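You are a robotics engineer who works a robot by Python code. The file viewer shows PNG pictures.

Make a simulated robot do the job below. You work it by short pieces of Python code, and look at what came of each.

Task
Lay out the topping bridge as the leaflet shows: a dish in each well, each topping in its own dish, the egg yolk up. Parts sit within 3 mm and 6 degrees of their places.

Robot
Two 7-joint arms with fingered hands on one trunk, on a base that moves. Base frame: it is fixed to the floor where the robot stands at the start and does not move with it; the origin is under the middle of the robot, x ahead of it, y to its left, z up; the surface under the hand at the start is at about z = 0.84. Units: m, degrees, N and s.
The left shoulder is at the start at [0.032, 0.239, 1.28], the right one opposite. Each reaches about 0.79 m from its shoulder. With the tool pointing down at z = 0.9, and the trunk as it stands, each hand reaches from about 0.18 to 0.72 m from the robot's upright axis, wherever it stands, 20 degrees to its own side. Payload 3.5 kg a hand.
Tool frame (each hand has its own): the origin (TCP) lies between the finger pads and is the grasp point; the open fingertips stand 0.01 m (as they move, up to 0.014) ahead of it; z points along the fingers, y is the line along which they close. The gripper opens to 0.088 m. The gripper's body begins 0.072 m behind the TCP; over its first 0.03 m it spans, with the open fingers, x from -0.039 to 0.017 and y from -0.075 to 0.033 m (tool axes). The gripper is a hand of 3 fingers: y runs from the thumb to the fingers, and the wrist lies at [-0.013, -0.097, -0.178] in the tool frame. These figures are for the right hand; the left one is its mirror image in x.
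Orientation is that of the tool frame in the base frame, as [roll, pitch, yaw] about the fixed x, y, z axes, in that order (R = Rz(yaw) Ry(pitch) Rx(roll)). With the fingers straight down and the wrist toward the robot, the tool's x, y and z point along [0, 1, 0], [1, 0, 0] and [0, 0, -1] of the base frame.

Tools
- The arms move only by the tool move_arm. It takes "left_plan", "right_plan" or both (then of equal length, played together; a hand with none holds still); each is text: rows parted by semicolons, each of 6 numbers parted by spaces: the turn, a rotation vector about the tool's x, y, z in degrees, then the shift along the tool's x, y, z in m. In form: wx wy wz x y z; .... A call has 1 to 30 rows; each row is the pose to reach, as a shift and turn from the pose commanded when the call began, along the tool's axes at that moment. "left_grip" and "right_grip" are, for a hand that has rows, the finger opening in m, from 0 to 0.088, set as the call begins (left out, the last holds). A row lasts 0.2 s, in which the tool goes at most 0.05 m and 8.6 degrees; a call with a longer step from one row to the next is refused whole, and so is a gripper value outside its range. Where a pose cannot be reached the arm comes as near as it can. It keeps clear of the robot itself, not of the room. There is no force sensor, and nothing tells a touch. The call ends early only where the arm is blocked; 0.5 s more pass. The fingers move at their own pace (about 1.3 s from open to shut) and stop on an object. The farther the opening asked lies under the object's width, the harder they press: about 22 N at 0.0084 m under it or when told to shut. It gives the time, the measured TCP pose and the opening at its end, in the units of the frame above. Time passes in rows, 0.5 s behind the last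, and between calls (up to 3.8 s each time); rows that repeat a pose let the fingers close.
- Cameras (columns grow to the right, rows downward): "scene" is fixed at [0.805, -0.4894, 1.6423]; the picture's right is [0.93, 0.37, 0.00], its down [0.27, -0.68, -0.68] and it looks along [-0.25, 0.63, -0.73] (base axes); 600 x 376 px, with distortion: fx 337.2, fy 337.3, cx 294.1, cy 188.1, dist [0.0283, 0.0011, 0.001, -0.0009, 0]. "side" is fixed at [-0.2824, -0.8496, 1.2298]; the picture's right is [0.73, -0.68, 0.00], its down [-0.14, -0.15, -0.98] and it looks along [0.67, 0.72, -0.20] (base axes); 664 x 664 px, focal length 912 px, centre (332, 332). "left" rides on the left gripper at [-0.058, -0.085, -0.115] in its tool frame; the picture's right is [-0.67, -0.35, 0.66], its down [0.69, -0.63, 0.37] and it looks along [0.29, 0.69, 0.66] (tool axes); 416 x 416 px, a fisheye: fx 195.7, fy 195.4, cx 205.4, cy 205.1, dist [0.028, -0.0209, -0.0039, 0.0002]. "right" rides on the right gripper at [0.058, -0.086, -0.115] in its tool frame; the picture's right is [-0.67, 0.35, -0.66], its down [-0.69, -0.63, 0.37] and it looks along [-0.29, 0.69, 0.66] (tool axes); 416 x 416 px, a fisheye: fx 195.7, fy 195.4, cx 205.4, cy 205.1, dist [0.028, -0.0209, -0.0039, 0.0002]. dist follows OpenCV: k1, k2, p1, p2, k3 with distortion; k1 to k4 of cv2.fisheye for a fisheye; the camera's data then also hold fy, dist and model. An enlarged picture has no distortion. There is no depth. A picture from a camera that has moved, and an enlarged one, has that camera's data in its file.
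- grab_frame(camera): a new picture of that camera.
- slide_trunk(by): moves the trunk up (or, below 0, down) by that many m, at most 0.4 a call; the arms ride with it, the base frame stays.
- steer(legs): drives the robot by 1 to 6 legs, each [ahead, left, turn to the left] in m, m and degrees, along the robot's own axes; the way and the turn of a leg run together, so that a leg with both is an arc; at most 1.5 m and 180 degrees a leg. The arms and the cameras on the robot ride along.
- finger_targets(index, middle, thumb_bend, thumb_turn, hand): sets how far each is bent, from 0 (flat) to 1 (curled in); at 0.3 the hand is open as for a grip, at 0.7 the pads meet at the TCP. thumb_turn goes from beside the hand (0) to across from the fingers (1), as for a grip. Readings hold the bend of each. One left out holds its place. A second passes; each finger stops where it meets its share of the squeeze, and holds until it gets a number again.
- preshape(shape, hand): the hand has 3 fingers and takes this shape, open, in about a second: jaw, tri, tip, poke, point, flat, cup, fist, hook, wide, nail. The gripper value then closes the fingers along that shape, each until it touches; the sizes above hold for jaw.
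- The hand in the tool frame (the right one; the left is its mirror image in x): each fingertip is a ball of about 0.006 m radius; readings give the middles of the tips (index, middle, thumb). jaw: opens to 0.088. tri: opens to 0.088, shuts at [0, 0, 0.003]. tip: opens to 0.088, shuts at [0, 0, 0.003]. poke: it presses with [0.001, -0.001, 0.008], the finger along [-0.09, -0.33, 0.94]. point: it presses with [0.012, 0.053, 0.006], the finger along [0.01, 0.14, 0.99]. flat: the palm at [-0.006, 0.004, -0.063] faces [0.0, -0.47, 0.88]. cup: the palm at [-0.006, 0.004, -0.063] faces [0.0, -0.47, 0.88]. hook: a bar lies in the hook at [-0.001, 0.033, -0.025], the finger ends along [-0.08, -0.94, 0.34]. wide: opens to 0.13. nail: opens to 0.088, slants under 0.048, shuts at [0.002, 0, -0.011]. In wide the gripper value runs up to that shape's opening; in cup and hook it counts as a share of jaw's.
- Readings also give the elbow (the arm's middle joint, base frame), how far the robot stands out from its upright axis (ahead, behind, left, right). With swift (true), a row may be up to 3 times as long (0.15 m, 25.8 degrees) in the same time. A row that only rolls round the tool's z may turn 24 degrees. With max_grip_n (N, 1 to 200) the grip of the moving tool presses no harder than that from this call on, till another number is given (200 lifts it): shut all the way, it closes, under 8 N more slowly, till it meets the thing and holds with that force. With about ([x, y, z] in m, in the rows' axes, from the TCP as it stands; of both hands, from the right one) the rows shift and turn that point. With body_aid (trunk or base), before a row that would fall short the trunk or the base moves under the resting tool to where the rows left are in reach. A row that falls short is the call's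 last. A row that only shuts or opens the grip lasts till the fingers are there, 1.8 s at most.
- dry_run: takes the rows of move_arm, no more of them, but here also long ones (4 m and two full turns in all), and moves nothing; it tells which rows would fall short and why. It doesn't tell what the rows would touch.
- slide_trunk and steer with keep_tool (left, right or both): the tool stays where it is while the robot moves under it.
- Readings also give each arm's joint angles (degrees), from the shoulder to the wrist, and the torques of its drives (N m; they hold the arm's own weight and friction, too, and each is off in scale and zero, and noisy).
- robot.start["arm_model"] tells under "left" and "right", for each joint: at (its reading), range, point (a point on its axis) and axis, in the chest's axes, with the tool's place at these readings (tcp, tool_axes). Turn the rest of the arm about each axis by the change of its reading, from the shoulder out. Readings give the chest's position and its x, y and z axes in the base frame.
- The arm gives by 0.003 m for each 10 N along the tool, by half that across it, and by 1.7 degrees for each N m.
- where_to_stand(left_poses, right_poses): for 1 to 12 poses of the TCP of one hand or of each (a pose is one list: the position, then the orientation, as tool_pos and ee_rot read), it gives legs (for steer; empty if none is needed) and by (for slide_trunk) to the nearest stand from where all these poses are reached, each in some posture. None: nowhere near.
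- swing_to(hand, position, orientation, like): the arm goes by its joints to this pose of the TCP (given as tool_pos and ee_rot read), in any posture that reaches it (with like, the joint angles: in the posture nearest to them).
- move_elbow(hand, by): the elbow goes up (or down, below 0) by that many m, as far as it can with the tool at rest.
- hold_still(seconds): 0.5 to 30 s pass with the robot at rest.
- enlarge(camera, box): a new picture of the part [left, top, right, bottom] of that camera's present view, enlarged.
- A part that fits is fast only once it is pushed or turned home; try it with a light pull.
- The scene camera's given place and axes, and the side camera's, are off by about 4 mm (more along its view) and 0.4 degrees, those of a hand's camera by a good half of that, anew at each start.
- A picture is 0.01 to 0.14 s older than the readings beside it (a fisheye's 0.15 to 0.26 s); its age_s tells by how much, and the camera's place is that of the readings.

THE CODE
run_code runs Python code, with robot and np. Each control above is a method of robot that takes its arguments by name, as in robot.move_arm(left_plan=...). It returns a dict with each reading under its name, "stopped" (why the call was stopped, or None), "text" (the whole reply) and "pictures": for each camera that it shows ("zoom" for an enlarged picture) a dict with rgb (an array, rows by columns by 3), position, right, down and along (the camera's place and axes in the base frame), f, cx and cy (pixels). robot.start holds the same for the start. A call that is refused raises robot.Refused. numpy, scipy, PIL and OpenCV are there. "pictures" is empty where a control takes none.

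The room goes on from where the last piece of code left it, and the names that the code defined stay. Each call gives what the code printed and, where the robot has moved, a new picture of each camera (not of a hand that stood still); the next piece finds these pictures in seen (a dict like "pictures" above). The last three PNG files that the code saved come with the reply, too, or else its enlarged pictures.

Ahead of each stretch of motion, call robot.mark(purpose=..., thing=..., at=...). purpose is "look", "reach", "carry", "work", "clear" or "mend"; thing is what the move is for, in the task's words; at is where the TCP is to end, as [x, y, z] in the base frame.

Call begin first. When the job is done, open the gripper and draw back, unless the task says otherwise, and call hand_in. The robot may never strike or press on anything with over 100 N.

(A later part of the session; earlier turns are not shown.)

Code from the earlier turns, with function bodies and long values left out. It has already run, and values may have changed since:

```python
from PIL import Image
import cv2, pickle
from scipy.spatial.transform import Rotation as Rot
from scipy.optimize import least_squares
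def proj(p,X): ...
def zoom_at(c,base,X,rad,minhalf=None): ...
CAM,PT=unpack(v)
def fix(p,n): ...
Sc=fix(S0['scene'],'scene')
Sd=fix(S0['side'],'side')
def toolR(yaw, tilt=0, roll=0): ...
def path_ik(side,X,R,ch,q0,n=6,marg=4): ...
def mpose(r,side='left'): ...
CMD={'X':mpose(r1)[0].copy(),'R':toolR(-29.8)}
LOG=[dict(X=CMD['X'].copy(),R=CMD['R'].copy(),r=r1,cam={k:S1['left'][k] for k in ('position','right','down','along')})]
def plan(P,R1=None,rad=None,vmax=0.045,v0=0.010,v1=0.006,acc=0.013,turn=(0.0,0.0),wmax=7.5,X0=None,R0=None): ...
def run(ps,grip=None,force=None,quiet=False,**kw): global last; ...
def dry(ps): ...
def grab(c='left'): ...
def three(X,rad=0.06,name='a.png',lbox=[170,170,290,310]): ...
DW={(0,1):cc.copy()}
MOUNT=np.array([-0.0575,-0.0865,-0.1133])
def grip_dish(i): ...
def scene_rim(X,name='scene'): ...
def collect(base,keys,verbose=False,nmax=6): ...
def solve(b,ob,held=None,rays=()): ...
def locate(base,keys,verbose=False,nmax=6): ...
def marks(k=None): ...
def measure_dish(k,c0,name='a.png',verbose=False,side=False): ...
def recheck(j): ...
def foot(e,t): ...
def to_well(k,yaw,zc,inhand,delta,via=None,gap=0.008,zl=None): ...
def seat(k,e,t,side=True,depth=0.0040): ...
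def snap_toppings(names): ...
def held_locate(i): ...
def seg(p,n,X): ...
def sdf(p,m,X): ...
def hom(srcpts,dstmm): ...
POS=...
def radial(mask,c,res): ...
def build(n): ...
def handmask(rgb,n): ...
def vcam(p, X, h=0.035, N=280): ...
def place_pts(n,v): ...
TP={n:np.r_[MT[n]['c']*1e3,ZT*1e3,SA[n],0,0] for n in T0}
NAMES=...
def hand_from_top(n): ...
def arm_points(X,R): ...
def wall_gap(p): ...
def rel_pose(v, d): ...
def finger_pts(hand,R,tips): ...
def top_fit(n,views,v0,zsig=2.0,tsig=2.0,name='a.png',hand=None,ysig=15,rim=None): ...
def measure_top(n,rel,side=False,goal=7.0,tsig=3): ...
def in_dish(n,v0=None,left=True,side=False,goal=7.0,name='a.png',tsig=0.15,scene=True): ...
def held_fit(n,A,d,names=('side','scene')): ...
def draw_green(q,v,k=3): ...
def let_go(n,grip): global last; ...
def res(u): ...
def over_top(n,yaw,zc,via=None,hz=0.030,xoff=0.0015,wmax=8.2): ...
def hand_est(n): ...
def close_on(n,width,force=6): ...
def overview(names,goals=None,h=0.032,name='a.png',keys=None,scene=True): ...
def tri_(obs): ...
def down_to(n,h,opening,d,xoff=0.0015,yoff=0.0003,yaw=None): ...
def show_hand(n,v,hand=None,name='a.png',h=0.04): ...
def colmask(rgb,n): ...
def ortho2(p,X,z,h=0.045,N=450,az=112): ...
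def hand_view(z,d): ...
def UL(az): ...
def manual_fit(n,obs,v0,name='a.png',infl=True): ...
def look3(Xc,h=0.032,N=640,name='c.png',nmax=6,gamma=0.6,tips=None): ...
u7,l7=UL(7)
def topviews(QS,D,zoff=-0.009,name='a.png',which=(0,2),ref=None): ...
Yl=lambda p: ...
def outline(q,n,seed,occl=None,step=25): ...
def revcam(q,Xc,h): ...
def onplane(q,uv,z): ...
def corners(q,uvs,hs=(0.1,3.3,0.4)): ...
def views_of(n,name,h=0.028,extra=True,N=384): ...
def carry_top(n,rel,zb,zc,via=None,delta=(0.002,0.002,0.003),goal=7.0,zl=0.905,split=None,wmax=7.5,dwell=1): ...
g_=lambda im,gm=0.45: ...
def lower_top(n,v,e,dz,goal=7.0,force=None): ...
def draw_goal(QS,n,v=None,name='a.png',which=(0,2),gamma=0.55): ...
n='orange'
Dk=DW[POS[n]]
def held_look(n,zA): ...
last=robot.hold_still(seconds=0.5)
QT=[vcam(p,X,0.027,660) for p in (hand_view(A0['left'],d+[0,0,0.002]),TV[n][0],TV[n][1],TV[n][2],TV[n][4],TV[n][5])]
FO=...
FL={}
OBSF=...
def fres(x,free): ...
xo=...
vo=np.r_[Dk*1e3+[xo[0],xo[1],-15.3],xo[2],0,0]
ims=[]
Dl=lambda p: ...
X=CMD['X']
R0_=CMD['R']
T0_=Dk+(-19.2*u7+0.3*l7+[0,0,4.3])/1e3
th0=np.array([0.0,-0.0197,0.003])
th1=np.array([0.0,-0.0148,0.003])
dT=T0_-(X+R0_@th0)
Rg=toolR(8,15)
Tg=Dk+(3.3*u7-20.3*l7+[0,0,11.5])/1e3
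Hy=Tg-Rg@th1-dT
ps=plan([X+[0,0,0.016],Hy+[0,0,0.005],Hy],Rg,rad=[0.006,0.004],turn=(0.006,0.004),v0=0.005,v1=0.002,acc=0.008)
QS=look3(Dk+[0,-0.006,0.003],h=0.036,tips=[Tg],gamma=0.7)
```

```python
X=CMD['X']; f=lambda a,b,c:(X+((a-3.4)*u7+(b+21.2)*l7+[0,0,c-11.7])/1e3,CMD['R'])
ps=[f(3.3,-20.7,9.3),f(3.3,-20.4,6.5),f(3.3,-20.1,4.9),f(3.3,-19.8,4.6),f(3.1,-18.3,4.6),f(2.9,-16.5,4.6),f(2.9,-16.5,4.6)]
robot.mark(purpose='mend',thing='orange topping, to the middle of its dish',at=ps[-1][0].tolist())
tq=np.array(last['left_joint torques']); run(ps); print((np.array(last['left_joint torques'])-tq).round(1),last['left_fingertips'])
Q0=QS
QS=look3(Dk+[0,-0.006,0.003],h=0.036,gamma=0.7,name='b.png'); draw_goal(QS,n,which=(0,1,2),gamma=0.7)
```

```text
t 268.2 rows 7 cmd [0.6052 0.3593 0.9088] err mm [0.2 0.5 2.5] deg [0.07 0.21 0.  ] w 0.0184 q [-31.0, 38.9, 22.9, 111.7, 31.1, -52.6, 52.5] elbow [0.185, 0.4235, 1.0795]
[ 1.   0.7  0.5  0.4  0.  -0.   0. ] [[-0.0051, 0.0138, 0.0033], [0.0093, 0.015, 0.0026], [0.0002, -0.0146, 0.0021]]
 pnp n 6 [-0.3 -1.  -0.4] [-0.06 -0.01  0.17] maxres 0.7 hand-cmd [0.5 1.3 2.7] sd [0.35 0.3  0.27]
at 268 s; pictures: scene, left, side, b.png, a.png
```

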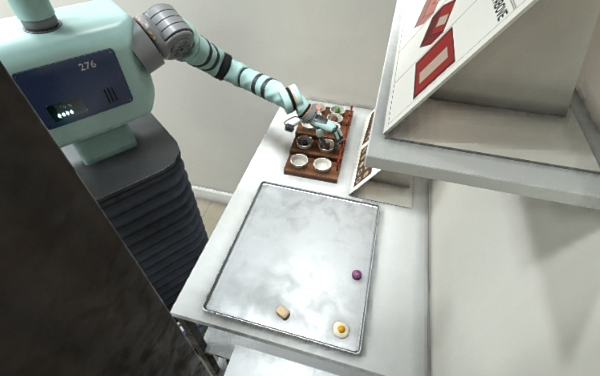

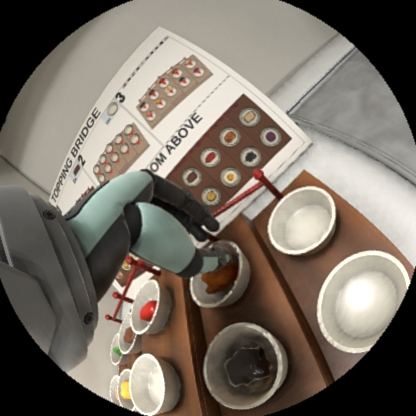

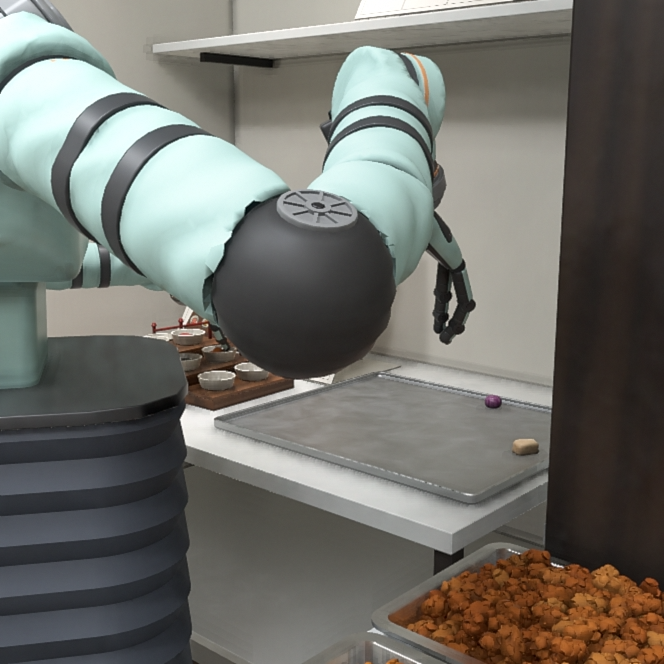

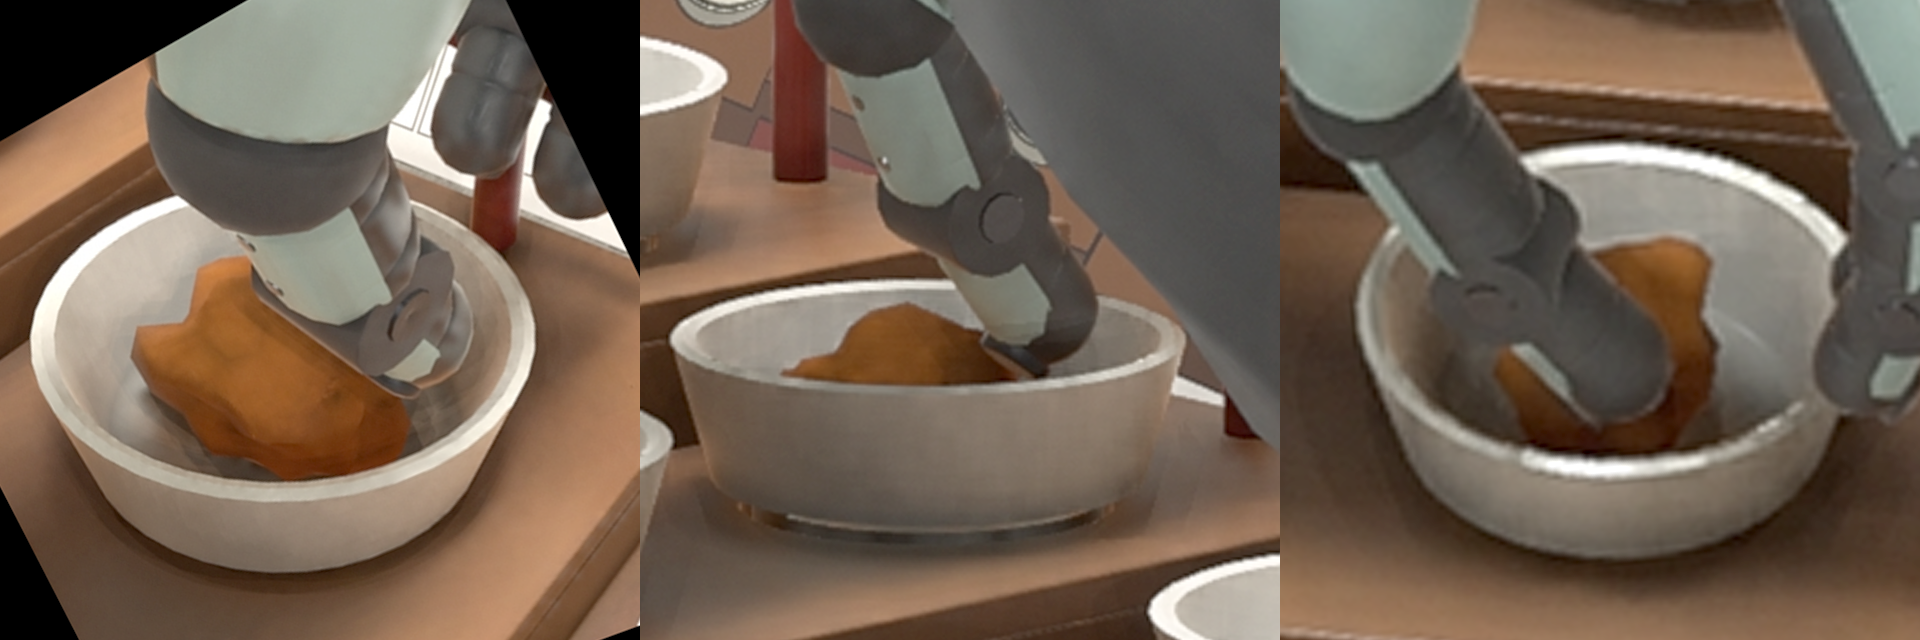

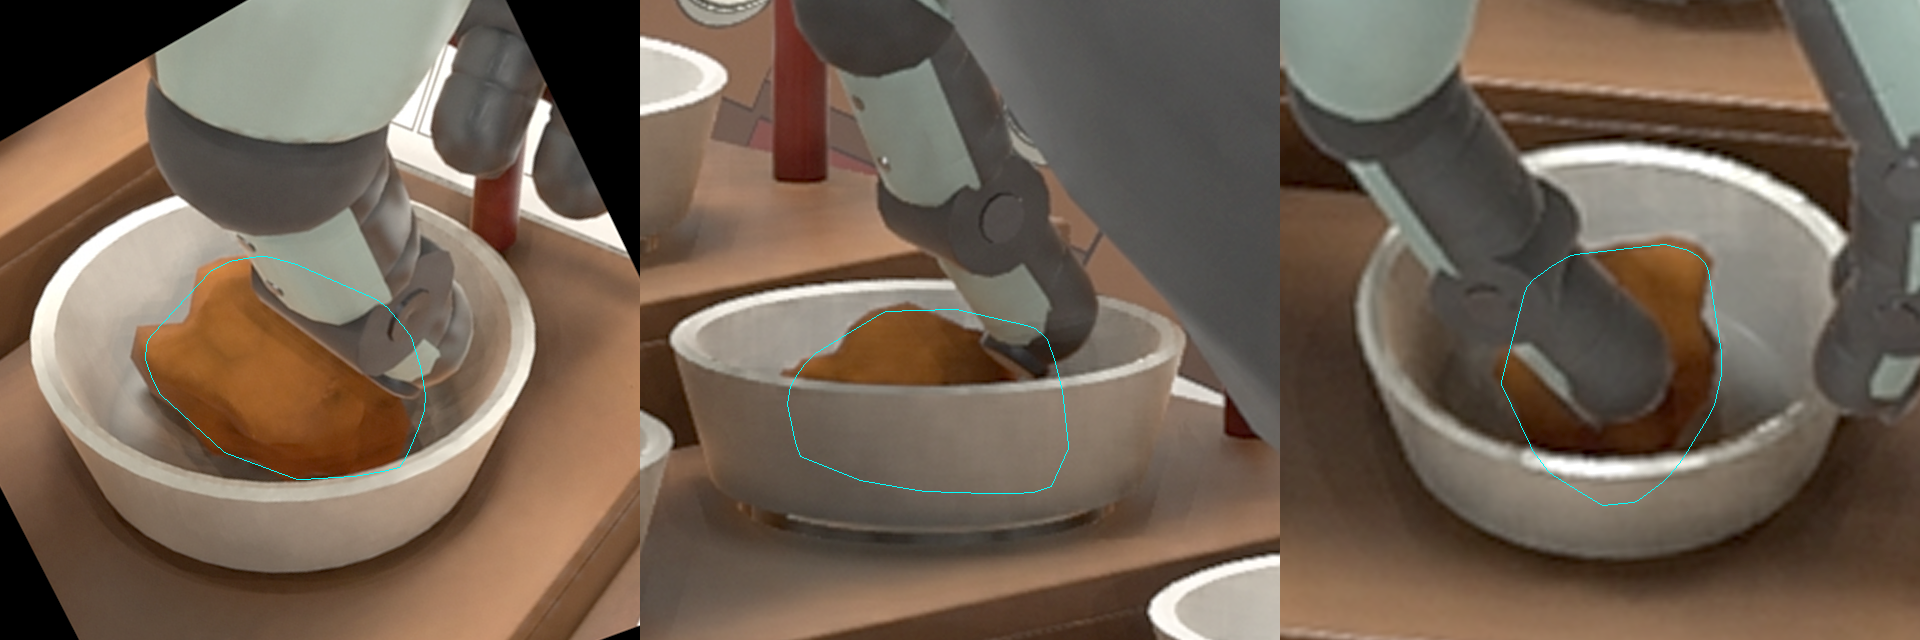

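```python
print(last['robot x, y, heading'],last['stands out'],last['trunk travel left (down, up)'],last['right_tool_pos'],last['right_elbow'],last['chest position'])
B=np.array(last['robot x, y, heading'][:2]+[0]); cp=np.array(last['chest position']); cR=np.array(last['chest axes']).T
TG3={'tan':(np.r_[TP['tan'][:2]/1e3,0.853],-107),'tan_up':(np.r_[TP['tan'][:2]/1e3,0.9],-107),'purple':(np.r_[TP['purple'][:2]/1e3,0.856],-70),'egg':(np.r_[TP['egg'][:2]/1e3,0.85],0),'egg-82':(np.r_[TP['egg'][:2]/1e3,0.85],-88),
     'd01':(DW[(0,1)]+[0,0,0.01],7),'d00':(DW[(0,0)]+[0,0,0.01],-20),'d20':(DW[(2,0)]+[0,0,0.012],-83),'d20b':(DW[(2,0)]+[0,0,0.012],7)}
for dth,dz,fw in ((-12,-0.04,0),(-12,-0.07,0),(-15,-0.04,0),(-18,-0.04,0),(-8,-0.08,0),(0,-0.15,0)):
    Rz=Rot.from_euler('z',dth,degrees=True).as_matrix(); ch_=(B+Rz@(cp-B)+[0,0,dz],Rz@cR); out=[]
    for k_,(X_,yw) in TG3.items():
        q,e_,p=path_ik('left',X_,toolR(yw),ch_,np.array([20,40,-10,80,70,-55,10.]),n=10); out.append(f"{k_} q1 {q[0]:.0f} q4 {q[3]:.0f} e {e_*1e3:.0f} elz {p[3][2]:.2f}")
    print(dth,dz,' | '.join(out))
ps6=[list(X_)+list(Rot.from_matrix(toolR(yw)).as_euler('xyz',degrees=True)) for k_,(X_,yw) in TG3.items() if k_ not in('egg-82','d20b')]
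print(robot.where_to_stand(left_poses=ps6)['text'])
```

```text
[0.0755, -0.0053, -29.6] [0.416, 0.252, 0.621, 0.538] [-0.351, 0.104] [0.3029, -0.2983, 1.0813] [0.0104, -0.5082, 1.1624] [0.0563, 0.0034, 1.2755]
-12 -0.04 tan q1 44 q4 50 e 0 elz 1.07 | tan_up q1 45 q4 59 e 0 elz 1.08 | purple q1 39 q4 40 e 0 elz 1.09 | egg q1 59 q4 20 e 0 elz 1.12 | egg-82 q1 63 q4 7 e 46 elz 1.12 | d01 q1 -42 q4 120 e 0 elz 1.08 | d00 q1 -60 q4 126 e 0 elz 1.15 | d20 q1 -59 q4 82 e 0 elz 1.18 | d20b q1 -62 q4 117 e 0 elz 1.13
-12 -0.07 tan q1 44 q4 56 e 0 elz 1.05 | tan_up q1 46 q4 63 e 0 elz 1.06 | purple q1 38 q4 47 e 0 elz 1.06 | egg q1 56 q4 34 e 0 elz 1.07 | egg-82 q1 65 q4 6 e 36 elz 1.10 | d01 q1 -44 q4 123 e 0 elz 1.07 | d00 q1 -62 q4 130 e 0 elz 1.12 | d20 q1 -62 q4 84 e 0 elz 1.16 | d20b q1 -62 q4 120 e 0 elz 1.10
-15 -0.04 tan q1 40 q4 56 e 0 elz 1.06 | tan_up q1 40 q4 64 e 0 elz 1.08 | purple q1 33 q4 46 e 0 elz 1.08 | egg q1 51 q4 34 e 0 elz 1.08 | egg-82 q1 61 q4 6 e 36 elz 1.12 | d01 q1 -46 q4 120 e 0 elz 1.09 | d00 q1 -62 q4 127 e 0 elz 1.14 | d20 q1 -62 q4 81 e 0 elz 1.18 | d20b q1 -62 q4 117 e 0 elz 1.12
-18 -0.04 tan q1 35 q4 61 e 0 elz 1.06 | tan_up q1 36 q4 68 e 0 elz 1.08 | purple q1 27 q4 50 e 0 elz 1.08 | egg q1 46 q4 43 e 0 elz 1.07 | egg-82 q1 60 q4 6 e 27 elz 1.12 | d01 q1 -51 q4 121 e 0 elz 1.10 | d00 q1 -61 q4 127 e 0 elz 1.12 | d20 q1 -62 q4 80 e 0 elz 1.17 | d20b q1 -62 q4 116 e 0 elz 1.11
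-8 -0.08 tan q1 50 q4 50 e 0 elz 1.05 | tan_up q1 51 q4 57 e 0 elz 1.06 | purple q1 45 q4 41 e 0 elz 1.07 | egg q1 67 q4 15 e 0 elz 1.11 | egg-82 q1 61 q4 21 e 45 elz 1.13 | d01 q1 -38 q4 123 e 0 elz 1.05 | d00 q1 -57 q4 131 e 0 elz 1.11 | d20 q1 -58 q4 85 e 0 elz 1.15 | d20b q1 -62 q4 121 e 0 elz 1.10
0 -0.15 tan q1 64 q4 42 e 0 elz 1.03 | tan_up q1 66 q4 47 e 0 elz 1.04 | purple q1 61 q4 31 e 0 elz 1.04 | egg q1 80 q4 6 e 15 elz 1.07 | egg-82 q1 77 q4 6 e 56 elz 1.06 | d01 q1 -25 q4 124 e 0 elz 1.01 | d00 q1 -46 q4 134 e 0 elz 1.04 | d20 q1 -51 q4 88 e 0 elz 1.09 | d20b q1 -60 q4 124 e 0 elz 1.07
legs: [[0.0, 0.0, -30.0]]
by: -0.2
at 268 s; pictures: scene, side
```

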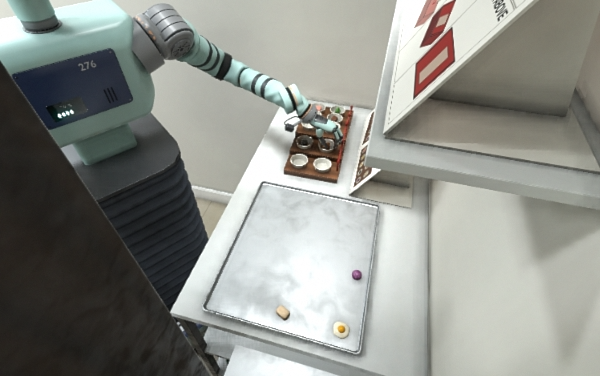

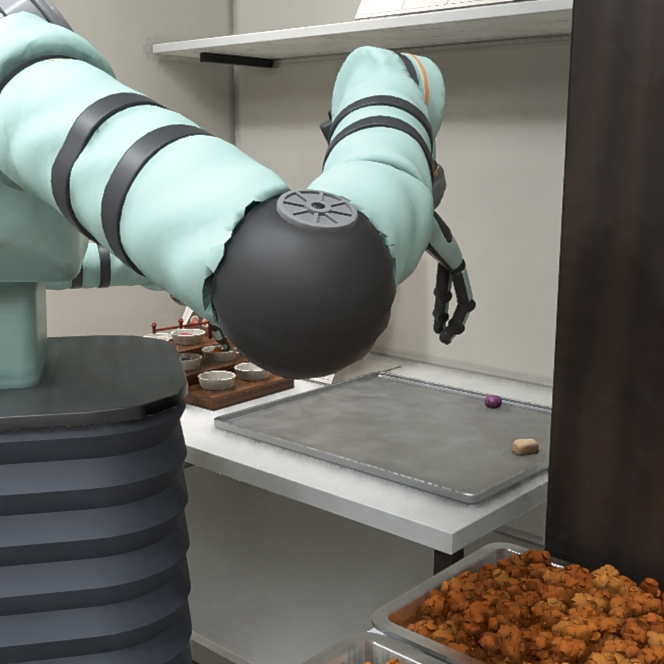

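```python
pr_=grab('right'); 
def footprint(p,heads,name):
    im=cv2.resize(g_(p['rgb'],0.7),None,fx=2.4,fy=2.4,interpolation=cv2.INTER_CUBIC)
    for hd,col in heads:
        Rz=Rot.from_euler('z',hd,degrees=True).as_matrix(); th=np.linspace(0,2*np.pi,80)
        for z in (0.02,0.2):
            pts=np.c_[0.252*np.sign(np.cos(th))*np.abs(np.cos(th))**0.4,0.252*np.sign(np.sin(th))*np.abs(np.sin(th))**0.4,z+0*th]@Rz.T+B
            ok=((pts-p['position'])@p['along'])>0.02; uv=proj(p,pts[ok])*2.4
            for u in uv: cv2.circle(im,(int(u[0]),int(u[1])),2,col,-1)
    Image.fromarray(im).save(name)
footprint(pr_,[(-29.6,(0,255,0)),(-43.6,(255,0,255))],'a.png'); print(pr_['position'],pr_['along'])
```

```text
[ 0.2638 -0.2691  1.2264] [ 0.4347 -0.1905 -0.8802]
at 268 s; pictures: a.png
```

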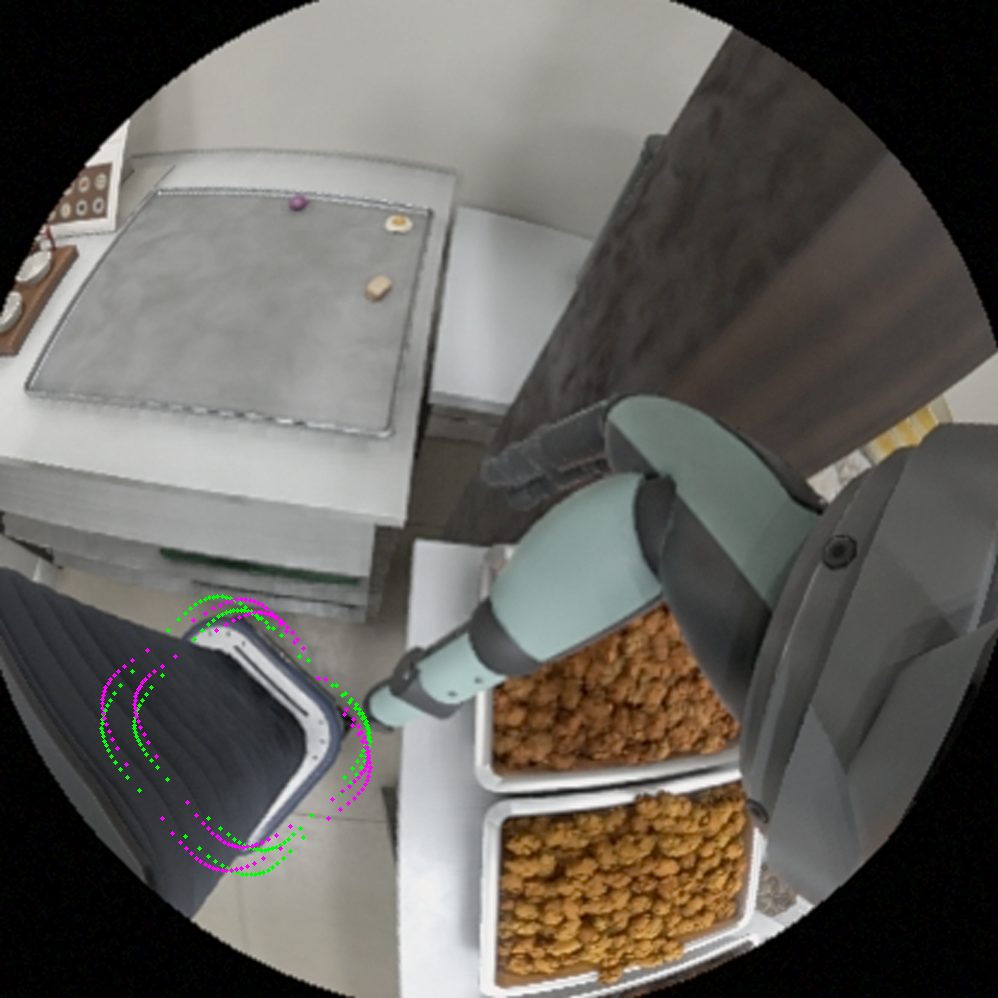

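```python
n='tan'; dth=-14.0
Rg=toolR(-107); G=np.r_[TP[n][:2]/1e3,0.893]-Rg@np.array([0.0015,0.0005,0]); Rz=Rot.from_euler('z',-dth,degrees=True).as_matrix()
Gp=B+Rz@(G-B)+[0,0,0.05]; Rp=Rz@Rg; X=CMD['X']; print(Gp)
ps=plan([X+[-0.003,-0.003,0.040],np.array([0.60,0.17,0.95]),Gp],Rp,rad=[(0.025,0.05),0.08],turn=(0.03,0.01),v0=0.005,v1=0.006,wmax=8.2); print(len(ps),dry(ps))
robot.mark(purpose='reach',thing=NAMES[n],at=(G-[0,0,0.04]).tolist())
run(ps)
r=robot.steer(legs=[[0,0,dth]]); print(r['stopped'],r['robot x, y, heading'],r['left_tool_pos'],r['right_tool_pos']); last=r
```

```text
[ 0.6896 -0.0426  0.943 ]
17 every row is in reach
t 272.8 rows 17 cmd [ 0.6896 -0.0426  0.943 ] err mm [-0.7  2.   1.2] deg [ 0.01  0.2  -0.2 ] w 0.0184 q [43.4, 45.8, -32.3, 65.8, 109.8, -78.6, -32.9] elbow [0.4828, 0.2387, 1.1411]
None [0.0735, -0.0063, -43.4] [0.6624, -0.1867, 0.9434] [0.2273, -0.3445, 1.0811]
at 274 s; pictures: scene, right, left, side
```

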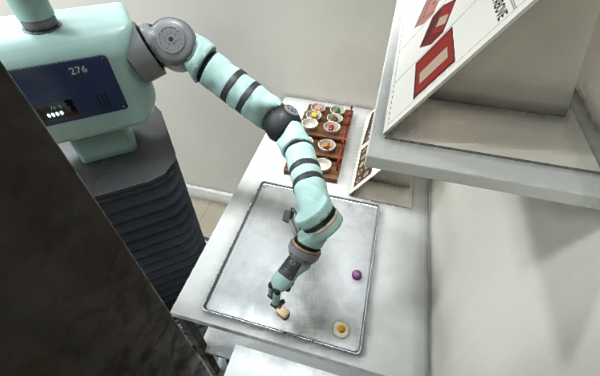

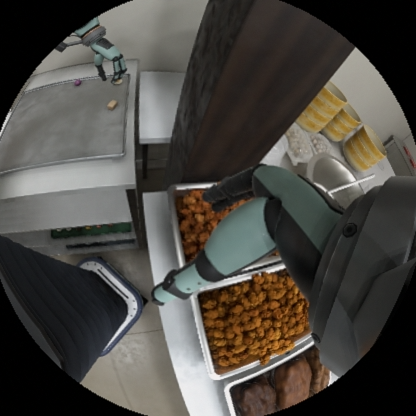

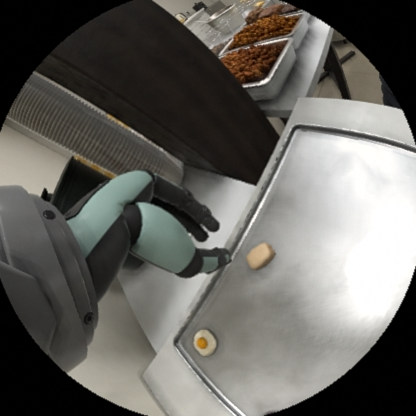

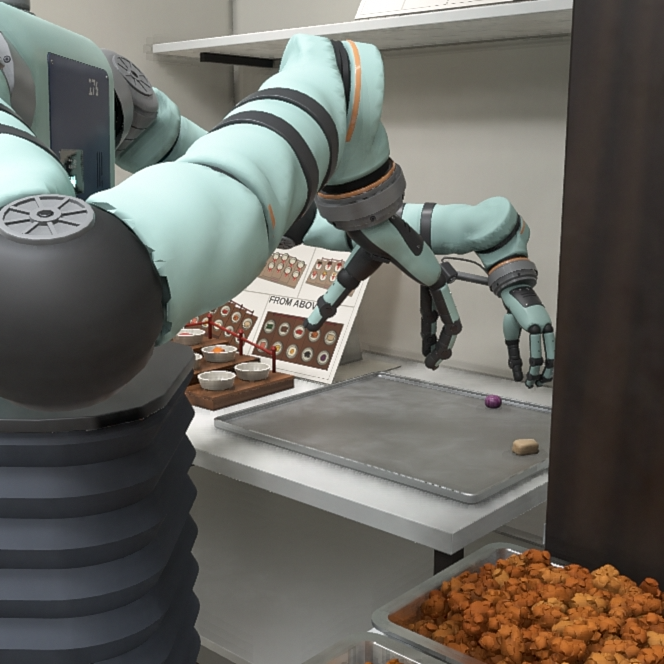

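```python
r=robot.slide_trunk(by=-0.05); last=r; print(r['stopped'],r['left_tool_pos'],r['left_ee_rot'],r['right_tool_pos'],r['chest position'],r['left_joint angles'])
CMD['X'],CMD['R']=mpose(r); print(CMD['X'],np.degrees(Rot.from_matrix(CMD['R']@toolR(-107).T).as_rotvec()))
LOG.append(dict(X=CMD['X'].copy(),R=CMD['R'].copy(),r={k:v for k,v in r.items() if k!='pictures'},cam=None))
t=robot.dry_run(left_plan='0 0 0 0 0 0')['text']; print(t)
dh=hand_from_top(n)
Xc=np.r_[TP[n][:2]/1e3,0.875]; tips=CMD['X']+np.array(last['left_fingertips'])@CMD['R'].T; ims=[]
for p in (fix(zoom_at('side',Sd,Xc,0.05),'side'),fix(zoom_at('scene',Sc,Xc,0.05),'scene')):
    q=vcam(p,Xc,0.045,600); im=g_(q['rgb'],0.7).copy()
    for t_ in tips:
        u=proj(q,t_[None])[0]; cv2.circle(im,(int(u[0]),int(u[1])),int(6/q['mm']),(255,0,255),1)
    cv2.polylines(im,[cv2.convexHull(proj(q,place_pts(n,TP[n])).round().astype(np.int32))],True,(0,255,255),1); ims.append(im)
Image.fromarray(np.hstack(ims)).save('b.png')
```

```text
None [0.6625, -0.1861, 0.8942] [-179.9, 0.2, -17.1] [0.2267, -0.3443, 1.0324] [0.07, -0.0011, 1.2246] [42.2, 46.6, -28.5, 70.3, 108.1, -80.7, -30.0]
[ 0.6625 -0.1861  0.8942] [ 0.1542  0.1619 -0.1002]
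every row is in reach
left fingertips at the last pose, as now bent (base frame): [[0.654, -0.199, 0.891], [0.667, -0.204, 0.891], [0.667, -0.173, 0.892]]
 fit tan [ 664.2 -193.7  843.1 -106.    -0.    -0. ] n [34] med mm 0.16
 hand-cmd [1.2 2.3 1.4] yaw seen -106.0
at 275 s; pictures: scene, right, left, side, c.png, b.png
```

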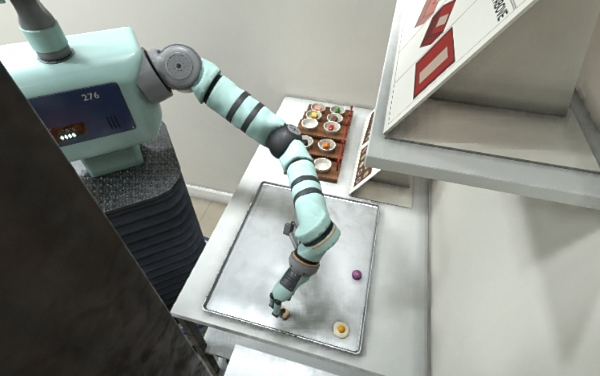

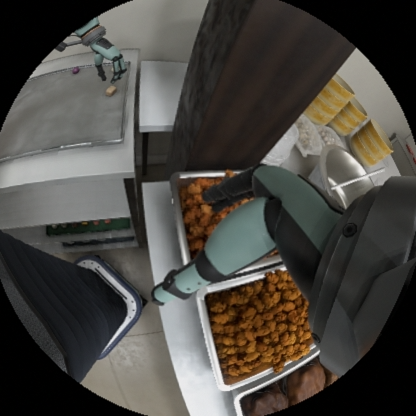

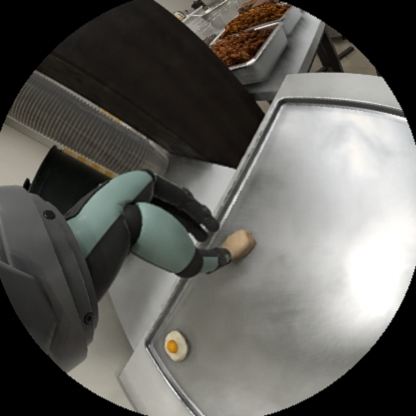

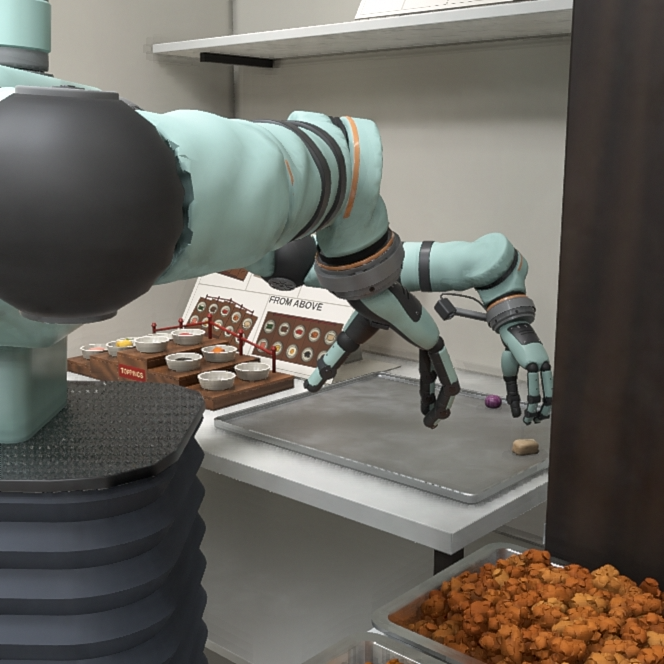

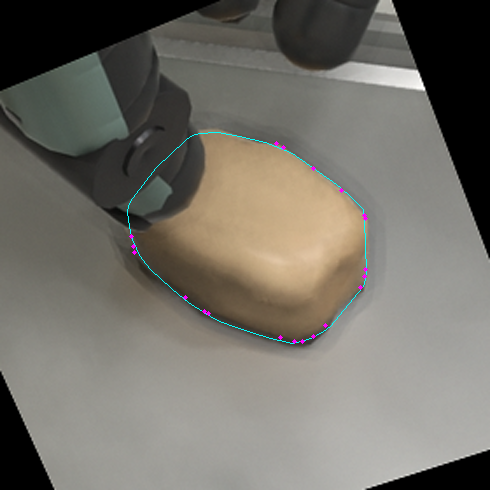

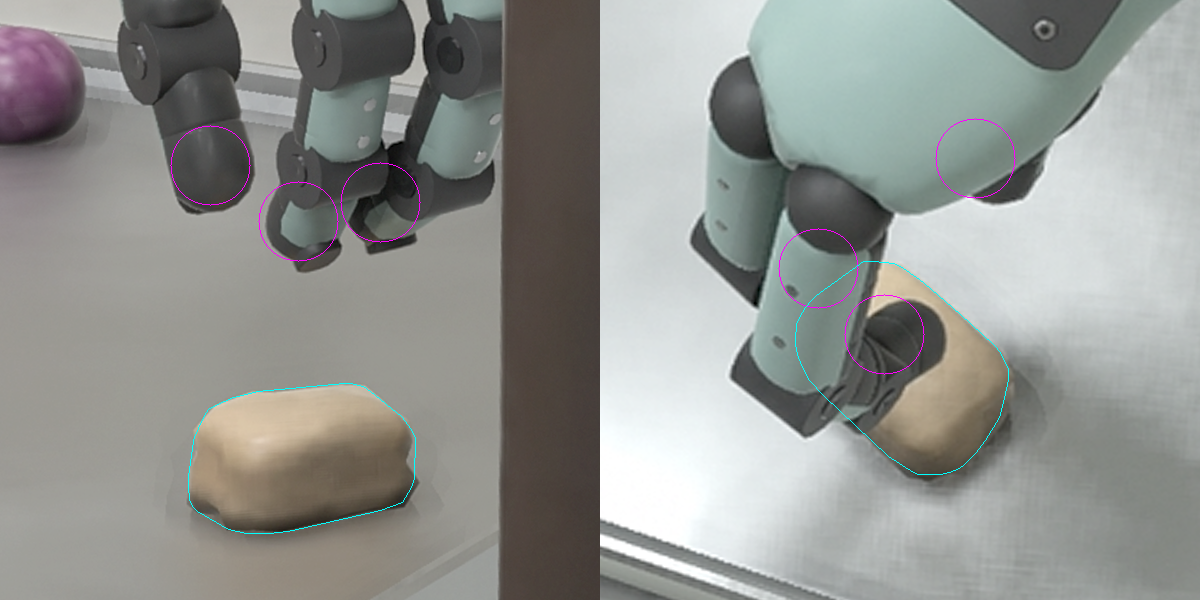

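```python
CMD['X']=CMD['X']+[0.0017,0.0013,-0.0012]; CMD['R']=toolR(-107); d=np.array([0.0,0.001,0.002])
down_to(n,0.0085,0.037,d,xoff=0.0015,yoff=0.0003)
A0=three(np.r_[TP[n][:2]/1e3,0.858],0.035,lbox=[175,185,265,275],name='c.png')
A=close_on(n,0.014,force=5)
v=held_fit(n,A,d)
```

```text
t 277.6 rows 5 cmd [ 0.6623 -0.1912  0.8536] err mm [-1.9 -2.5  0.1] deg [ 0.18  0.26 -0.1 ] w 0.0368 q [41.7, 42.0, -29.0, 63.6, 105.2, -77.3, -36.0] elbow [0.5245, 0.1216, 1.0654]
 dtorque [-0.1 -1.1 -0.7 -0.  -0.  -0.1 -0. ] [[-0.0043, 0.0233, 0.0029], [0.0088, 0.0239, 0.0026], [-0.0001, -0.0251, 0.0024]]
t 278.8 rows 2 cmd [ 0.6623 -0.1912  0.8536] err mm [-1.8 -3.2  2.2] deg [ 0.09  0.29 -0.1 ] w 0.0178 q [41.7, 42.0, -28.9, 63.8, 105.3, -77.3, -36.0] elbow [0.5245, 0.1216, 1.0654]
 tips [[-0.0055, 0.0152, 0.0029], [0.009, 0.0142, 0.0032], [0.0003, -0.0164, 0.0018]] [0.62, 0.62, 0.61, 1.0]
 fit tan [ 662.7 -192.9  843.2 -101.5    0.1   -1. ] n [32, 35] med mm 0.28
 moved [-0.9 -2.   0.1  5.5  0.1 -1. ]
at 279 s; pictures: scene, left, side, c.png, b.png, a.png
```

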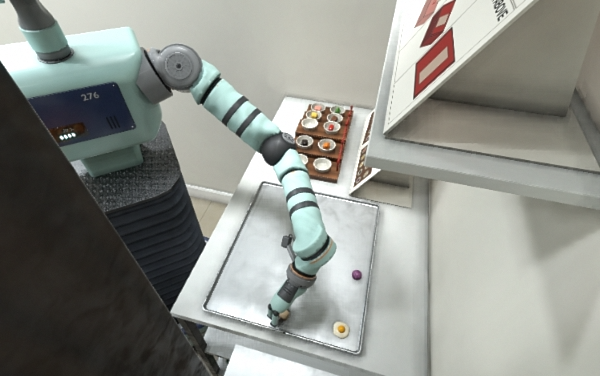

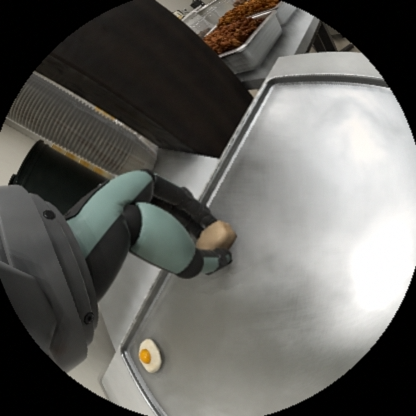

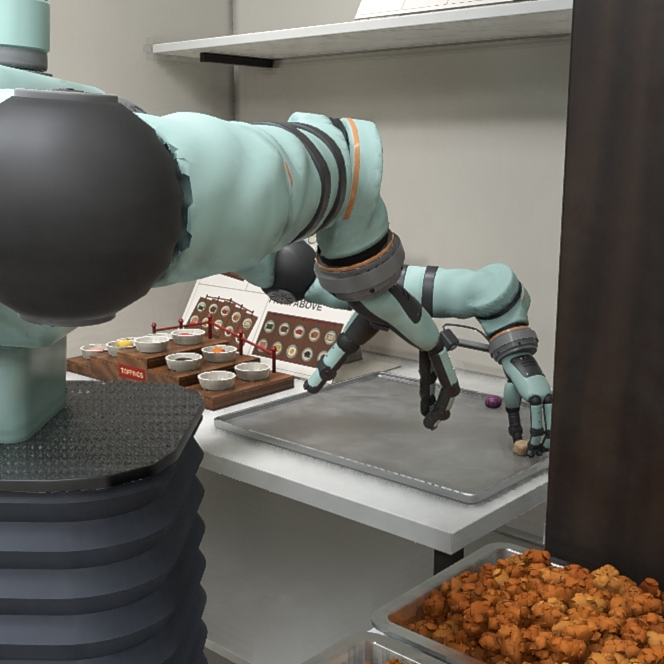

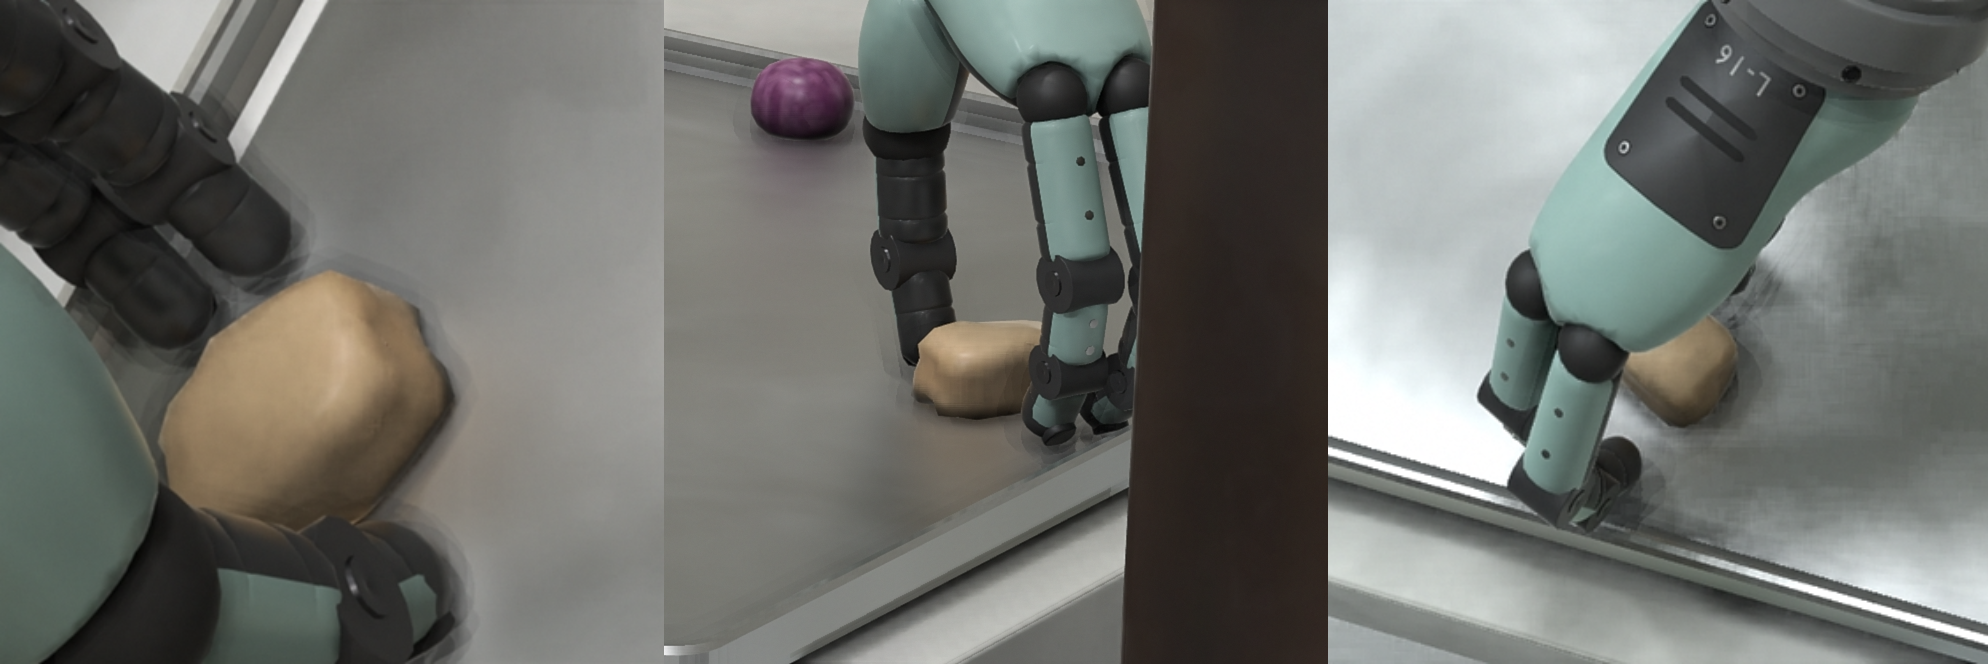

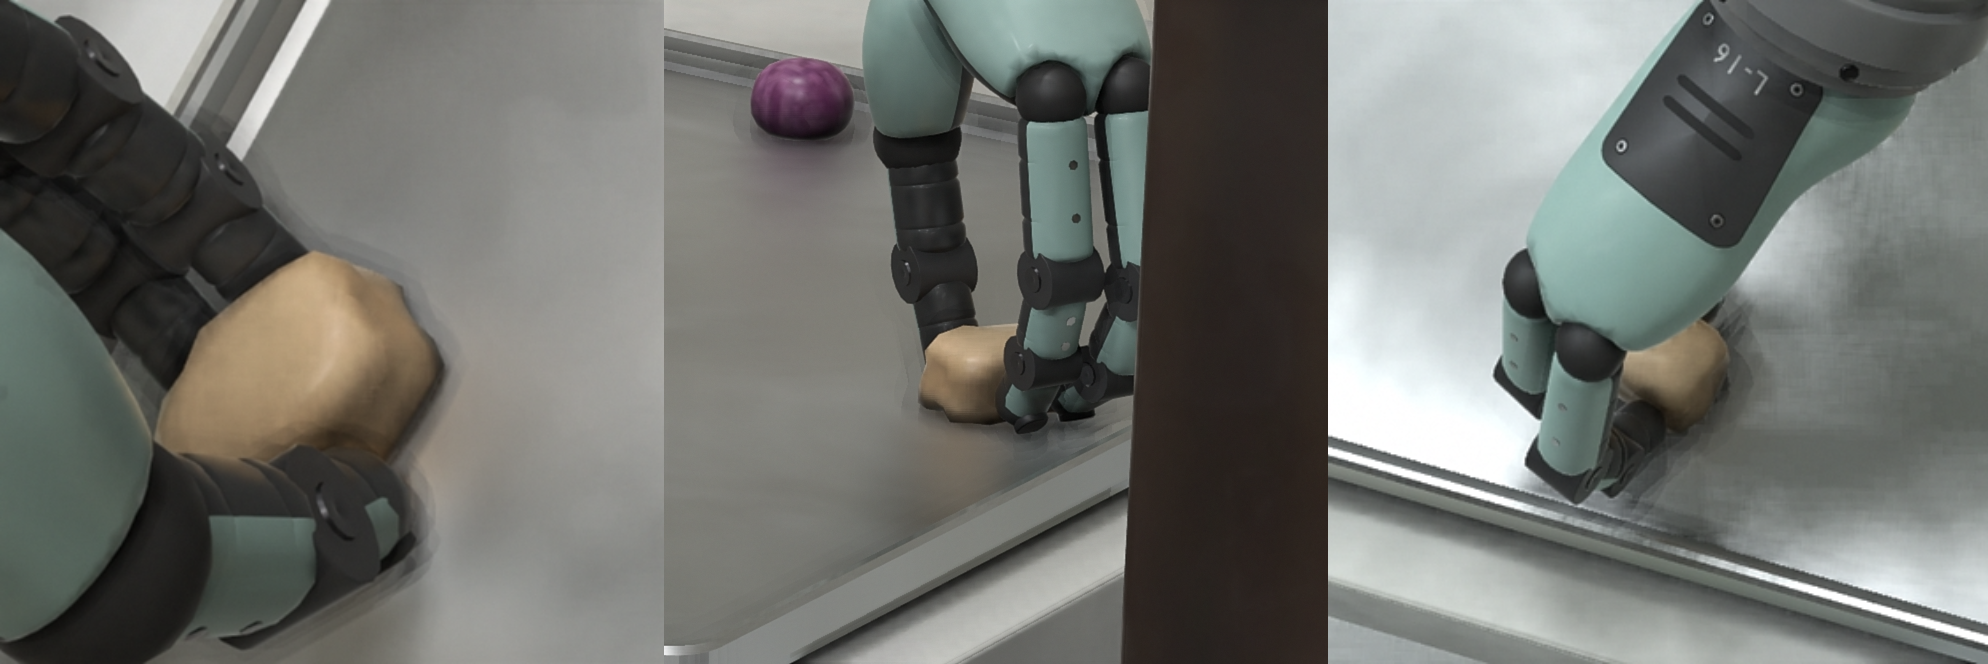

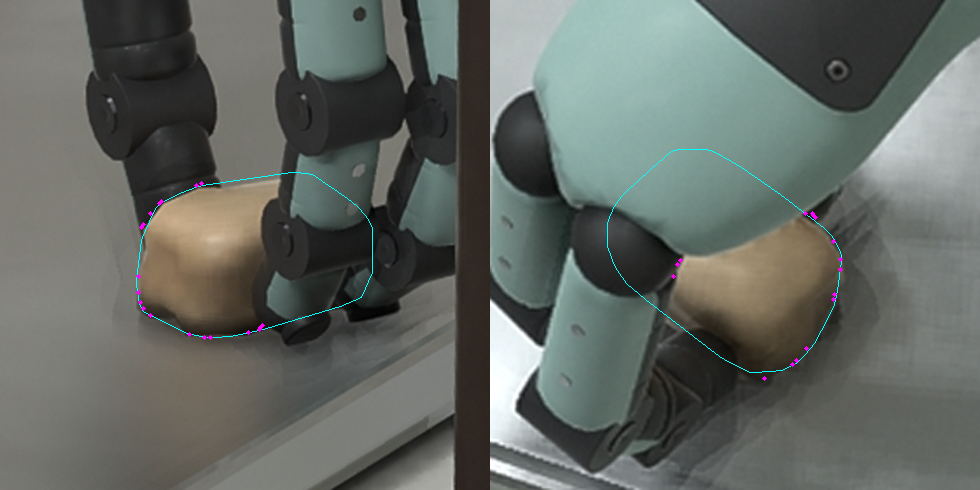

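```python
v=np.array([662.7,-192.9,843.1,-101.7,0,0]); REL=rel_pose(v,np.array([0.0,-0.0003,0.0023])); print(REL); GRIPMIN=0.016; zA=A['left']
carry_top(n,REL,0.003,0.922,via=[(0.60,0.10,0.918)],delta=(0.0012,0.0018,0.0025),goal=7,wmax=8.0)
print(last['left_fingertips']); Dk=DW[POS[n]]
QS,v,hand=held_look(n,zA)
```

```text
(array([0.0008, 0.0012, 0.0128]), np.float64(5.299999999999983))
ik [-57.  53.  32. 122.  50. -57.  68.] 0.0001 wall gaps [0.219, 0.26, 0.392, 0.395]
rows 21
every row is in reach
t 284.0 rows 21 cmd [0.5977 0.2969 0.8921] err mm [-2.3 -2.6  2.5] deg [0.18 0.51 0.1 ] w 0.0173 q [-52.1, 46.1, 34.8, 123.2, 54.1, -64.0, 62.0] elbow [0.2483, 0.4377, 1.1222]
[[-0.0055, 0.0152, 0.0029], [0.0089, 0.0137, 0.0036], [0.0007, -0.0153, 0.0021]]
 pnp n 6 [-0.7 -1.5  0.2] [-0.02  0.02  0.16] maxres 1.0 hand-cmd [-0.6 -2.5  2.8] sd [0.43 0.33 0.42]
predicted offset [-1.8 -4.3  3.3] yaw 7.0 tip over rim 12.1
at 284 s; pictures: scene, left, side, c.png, b.png, a.png
```

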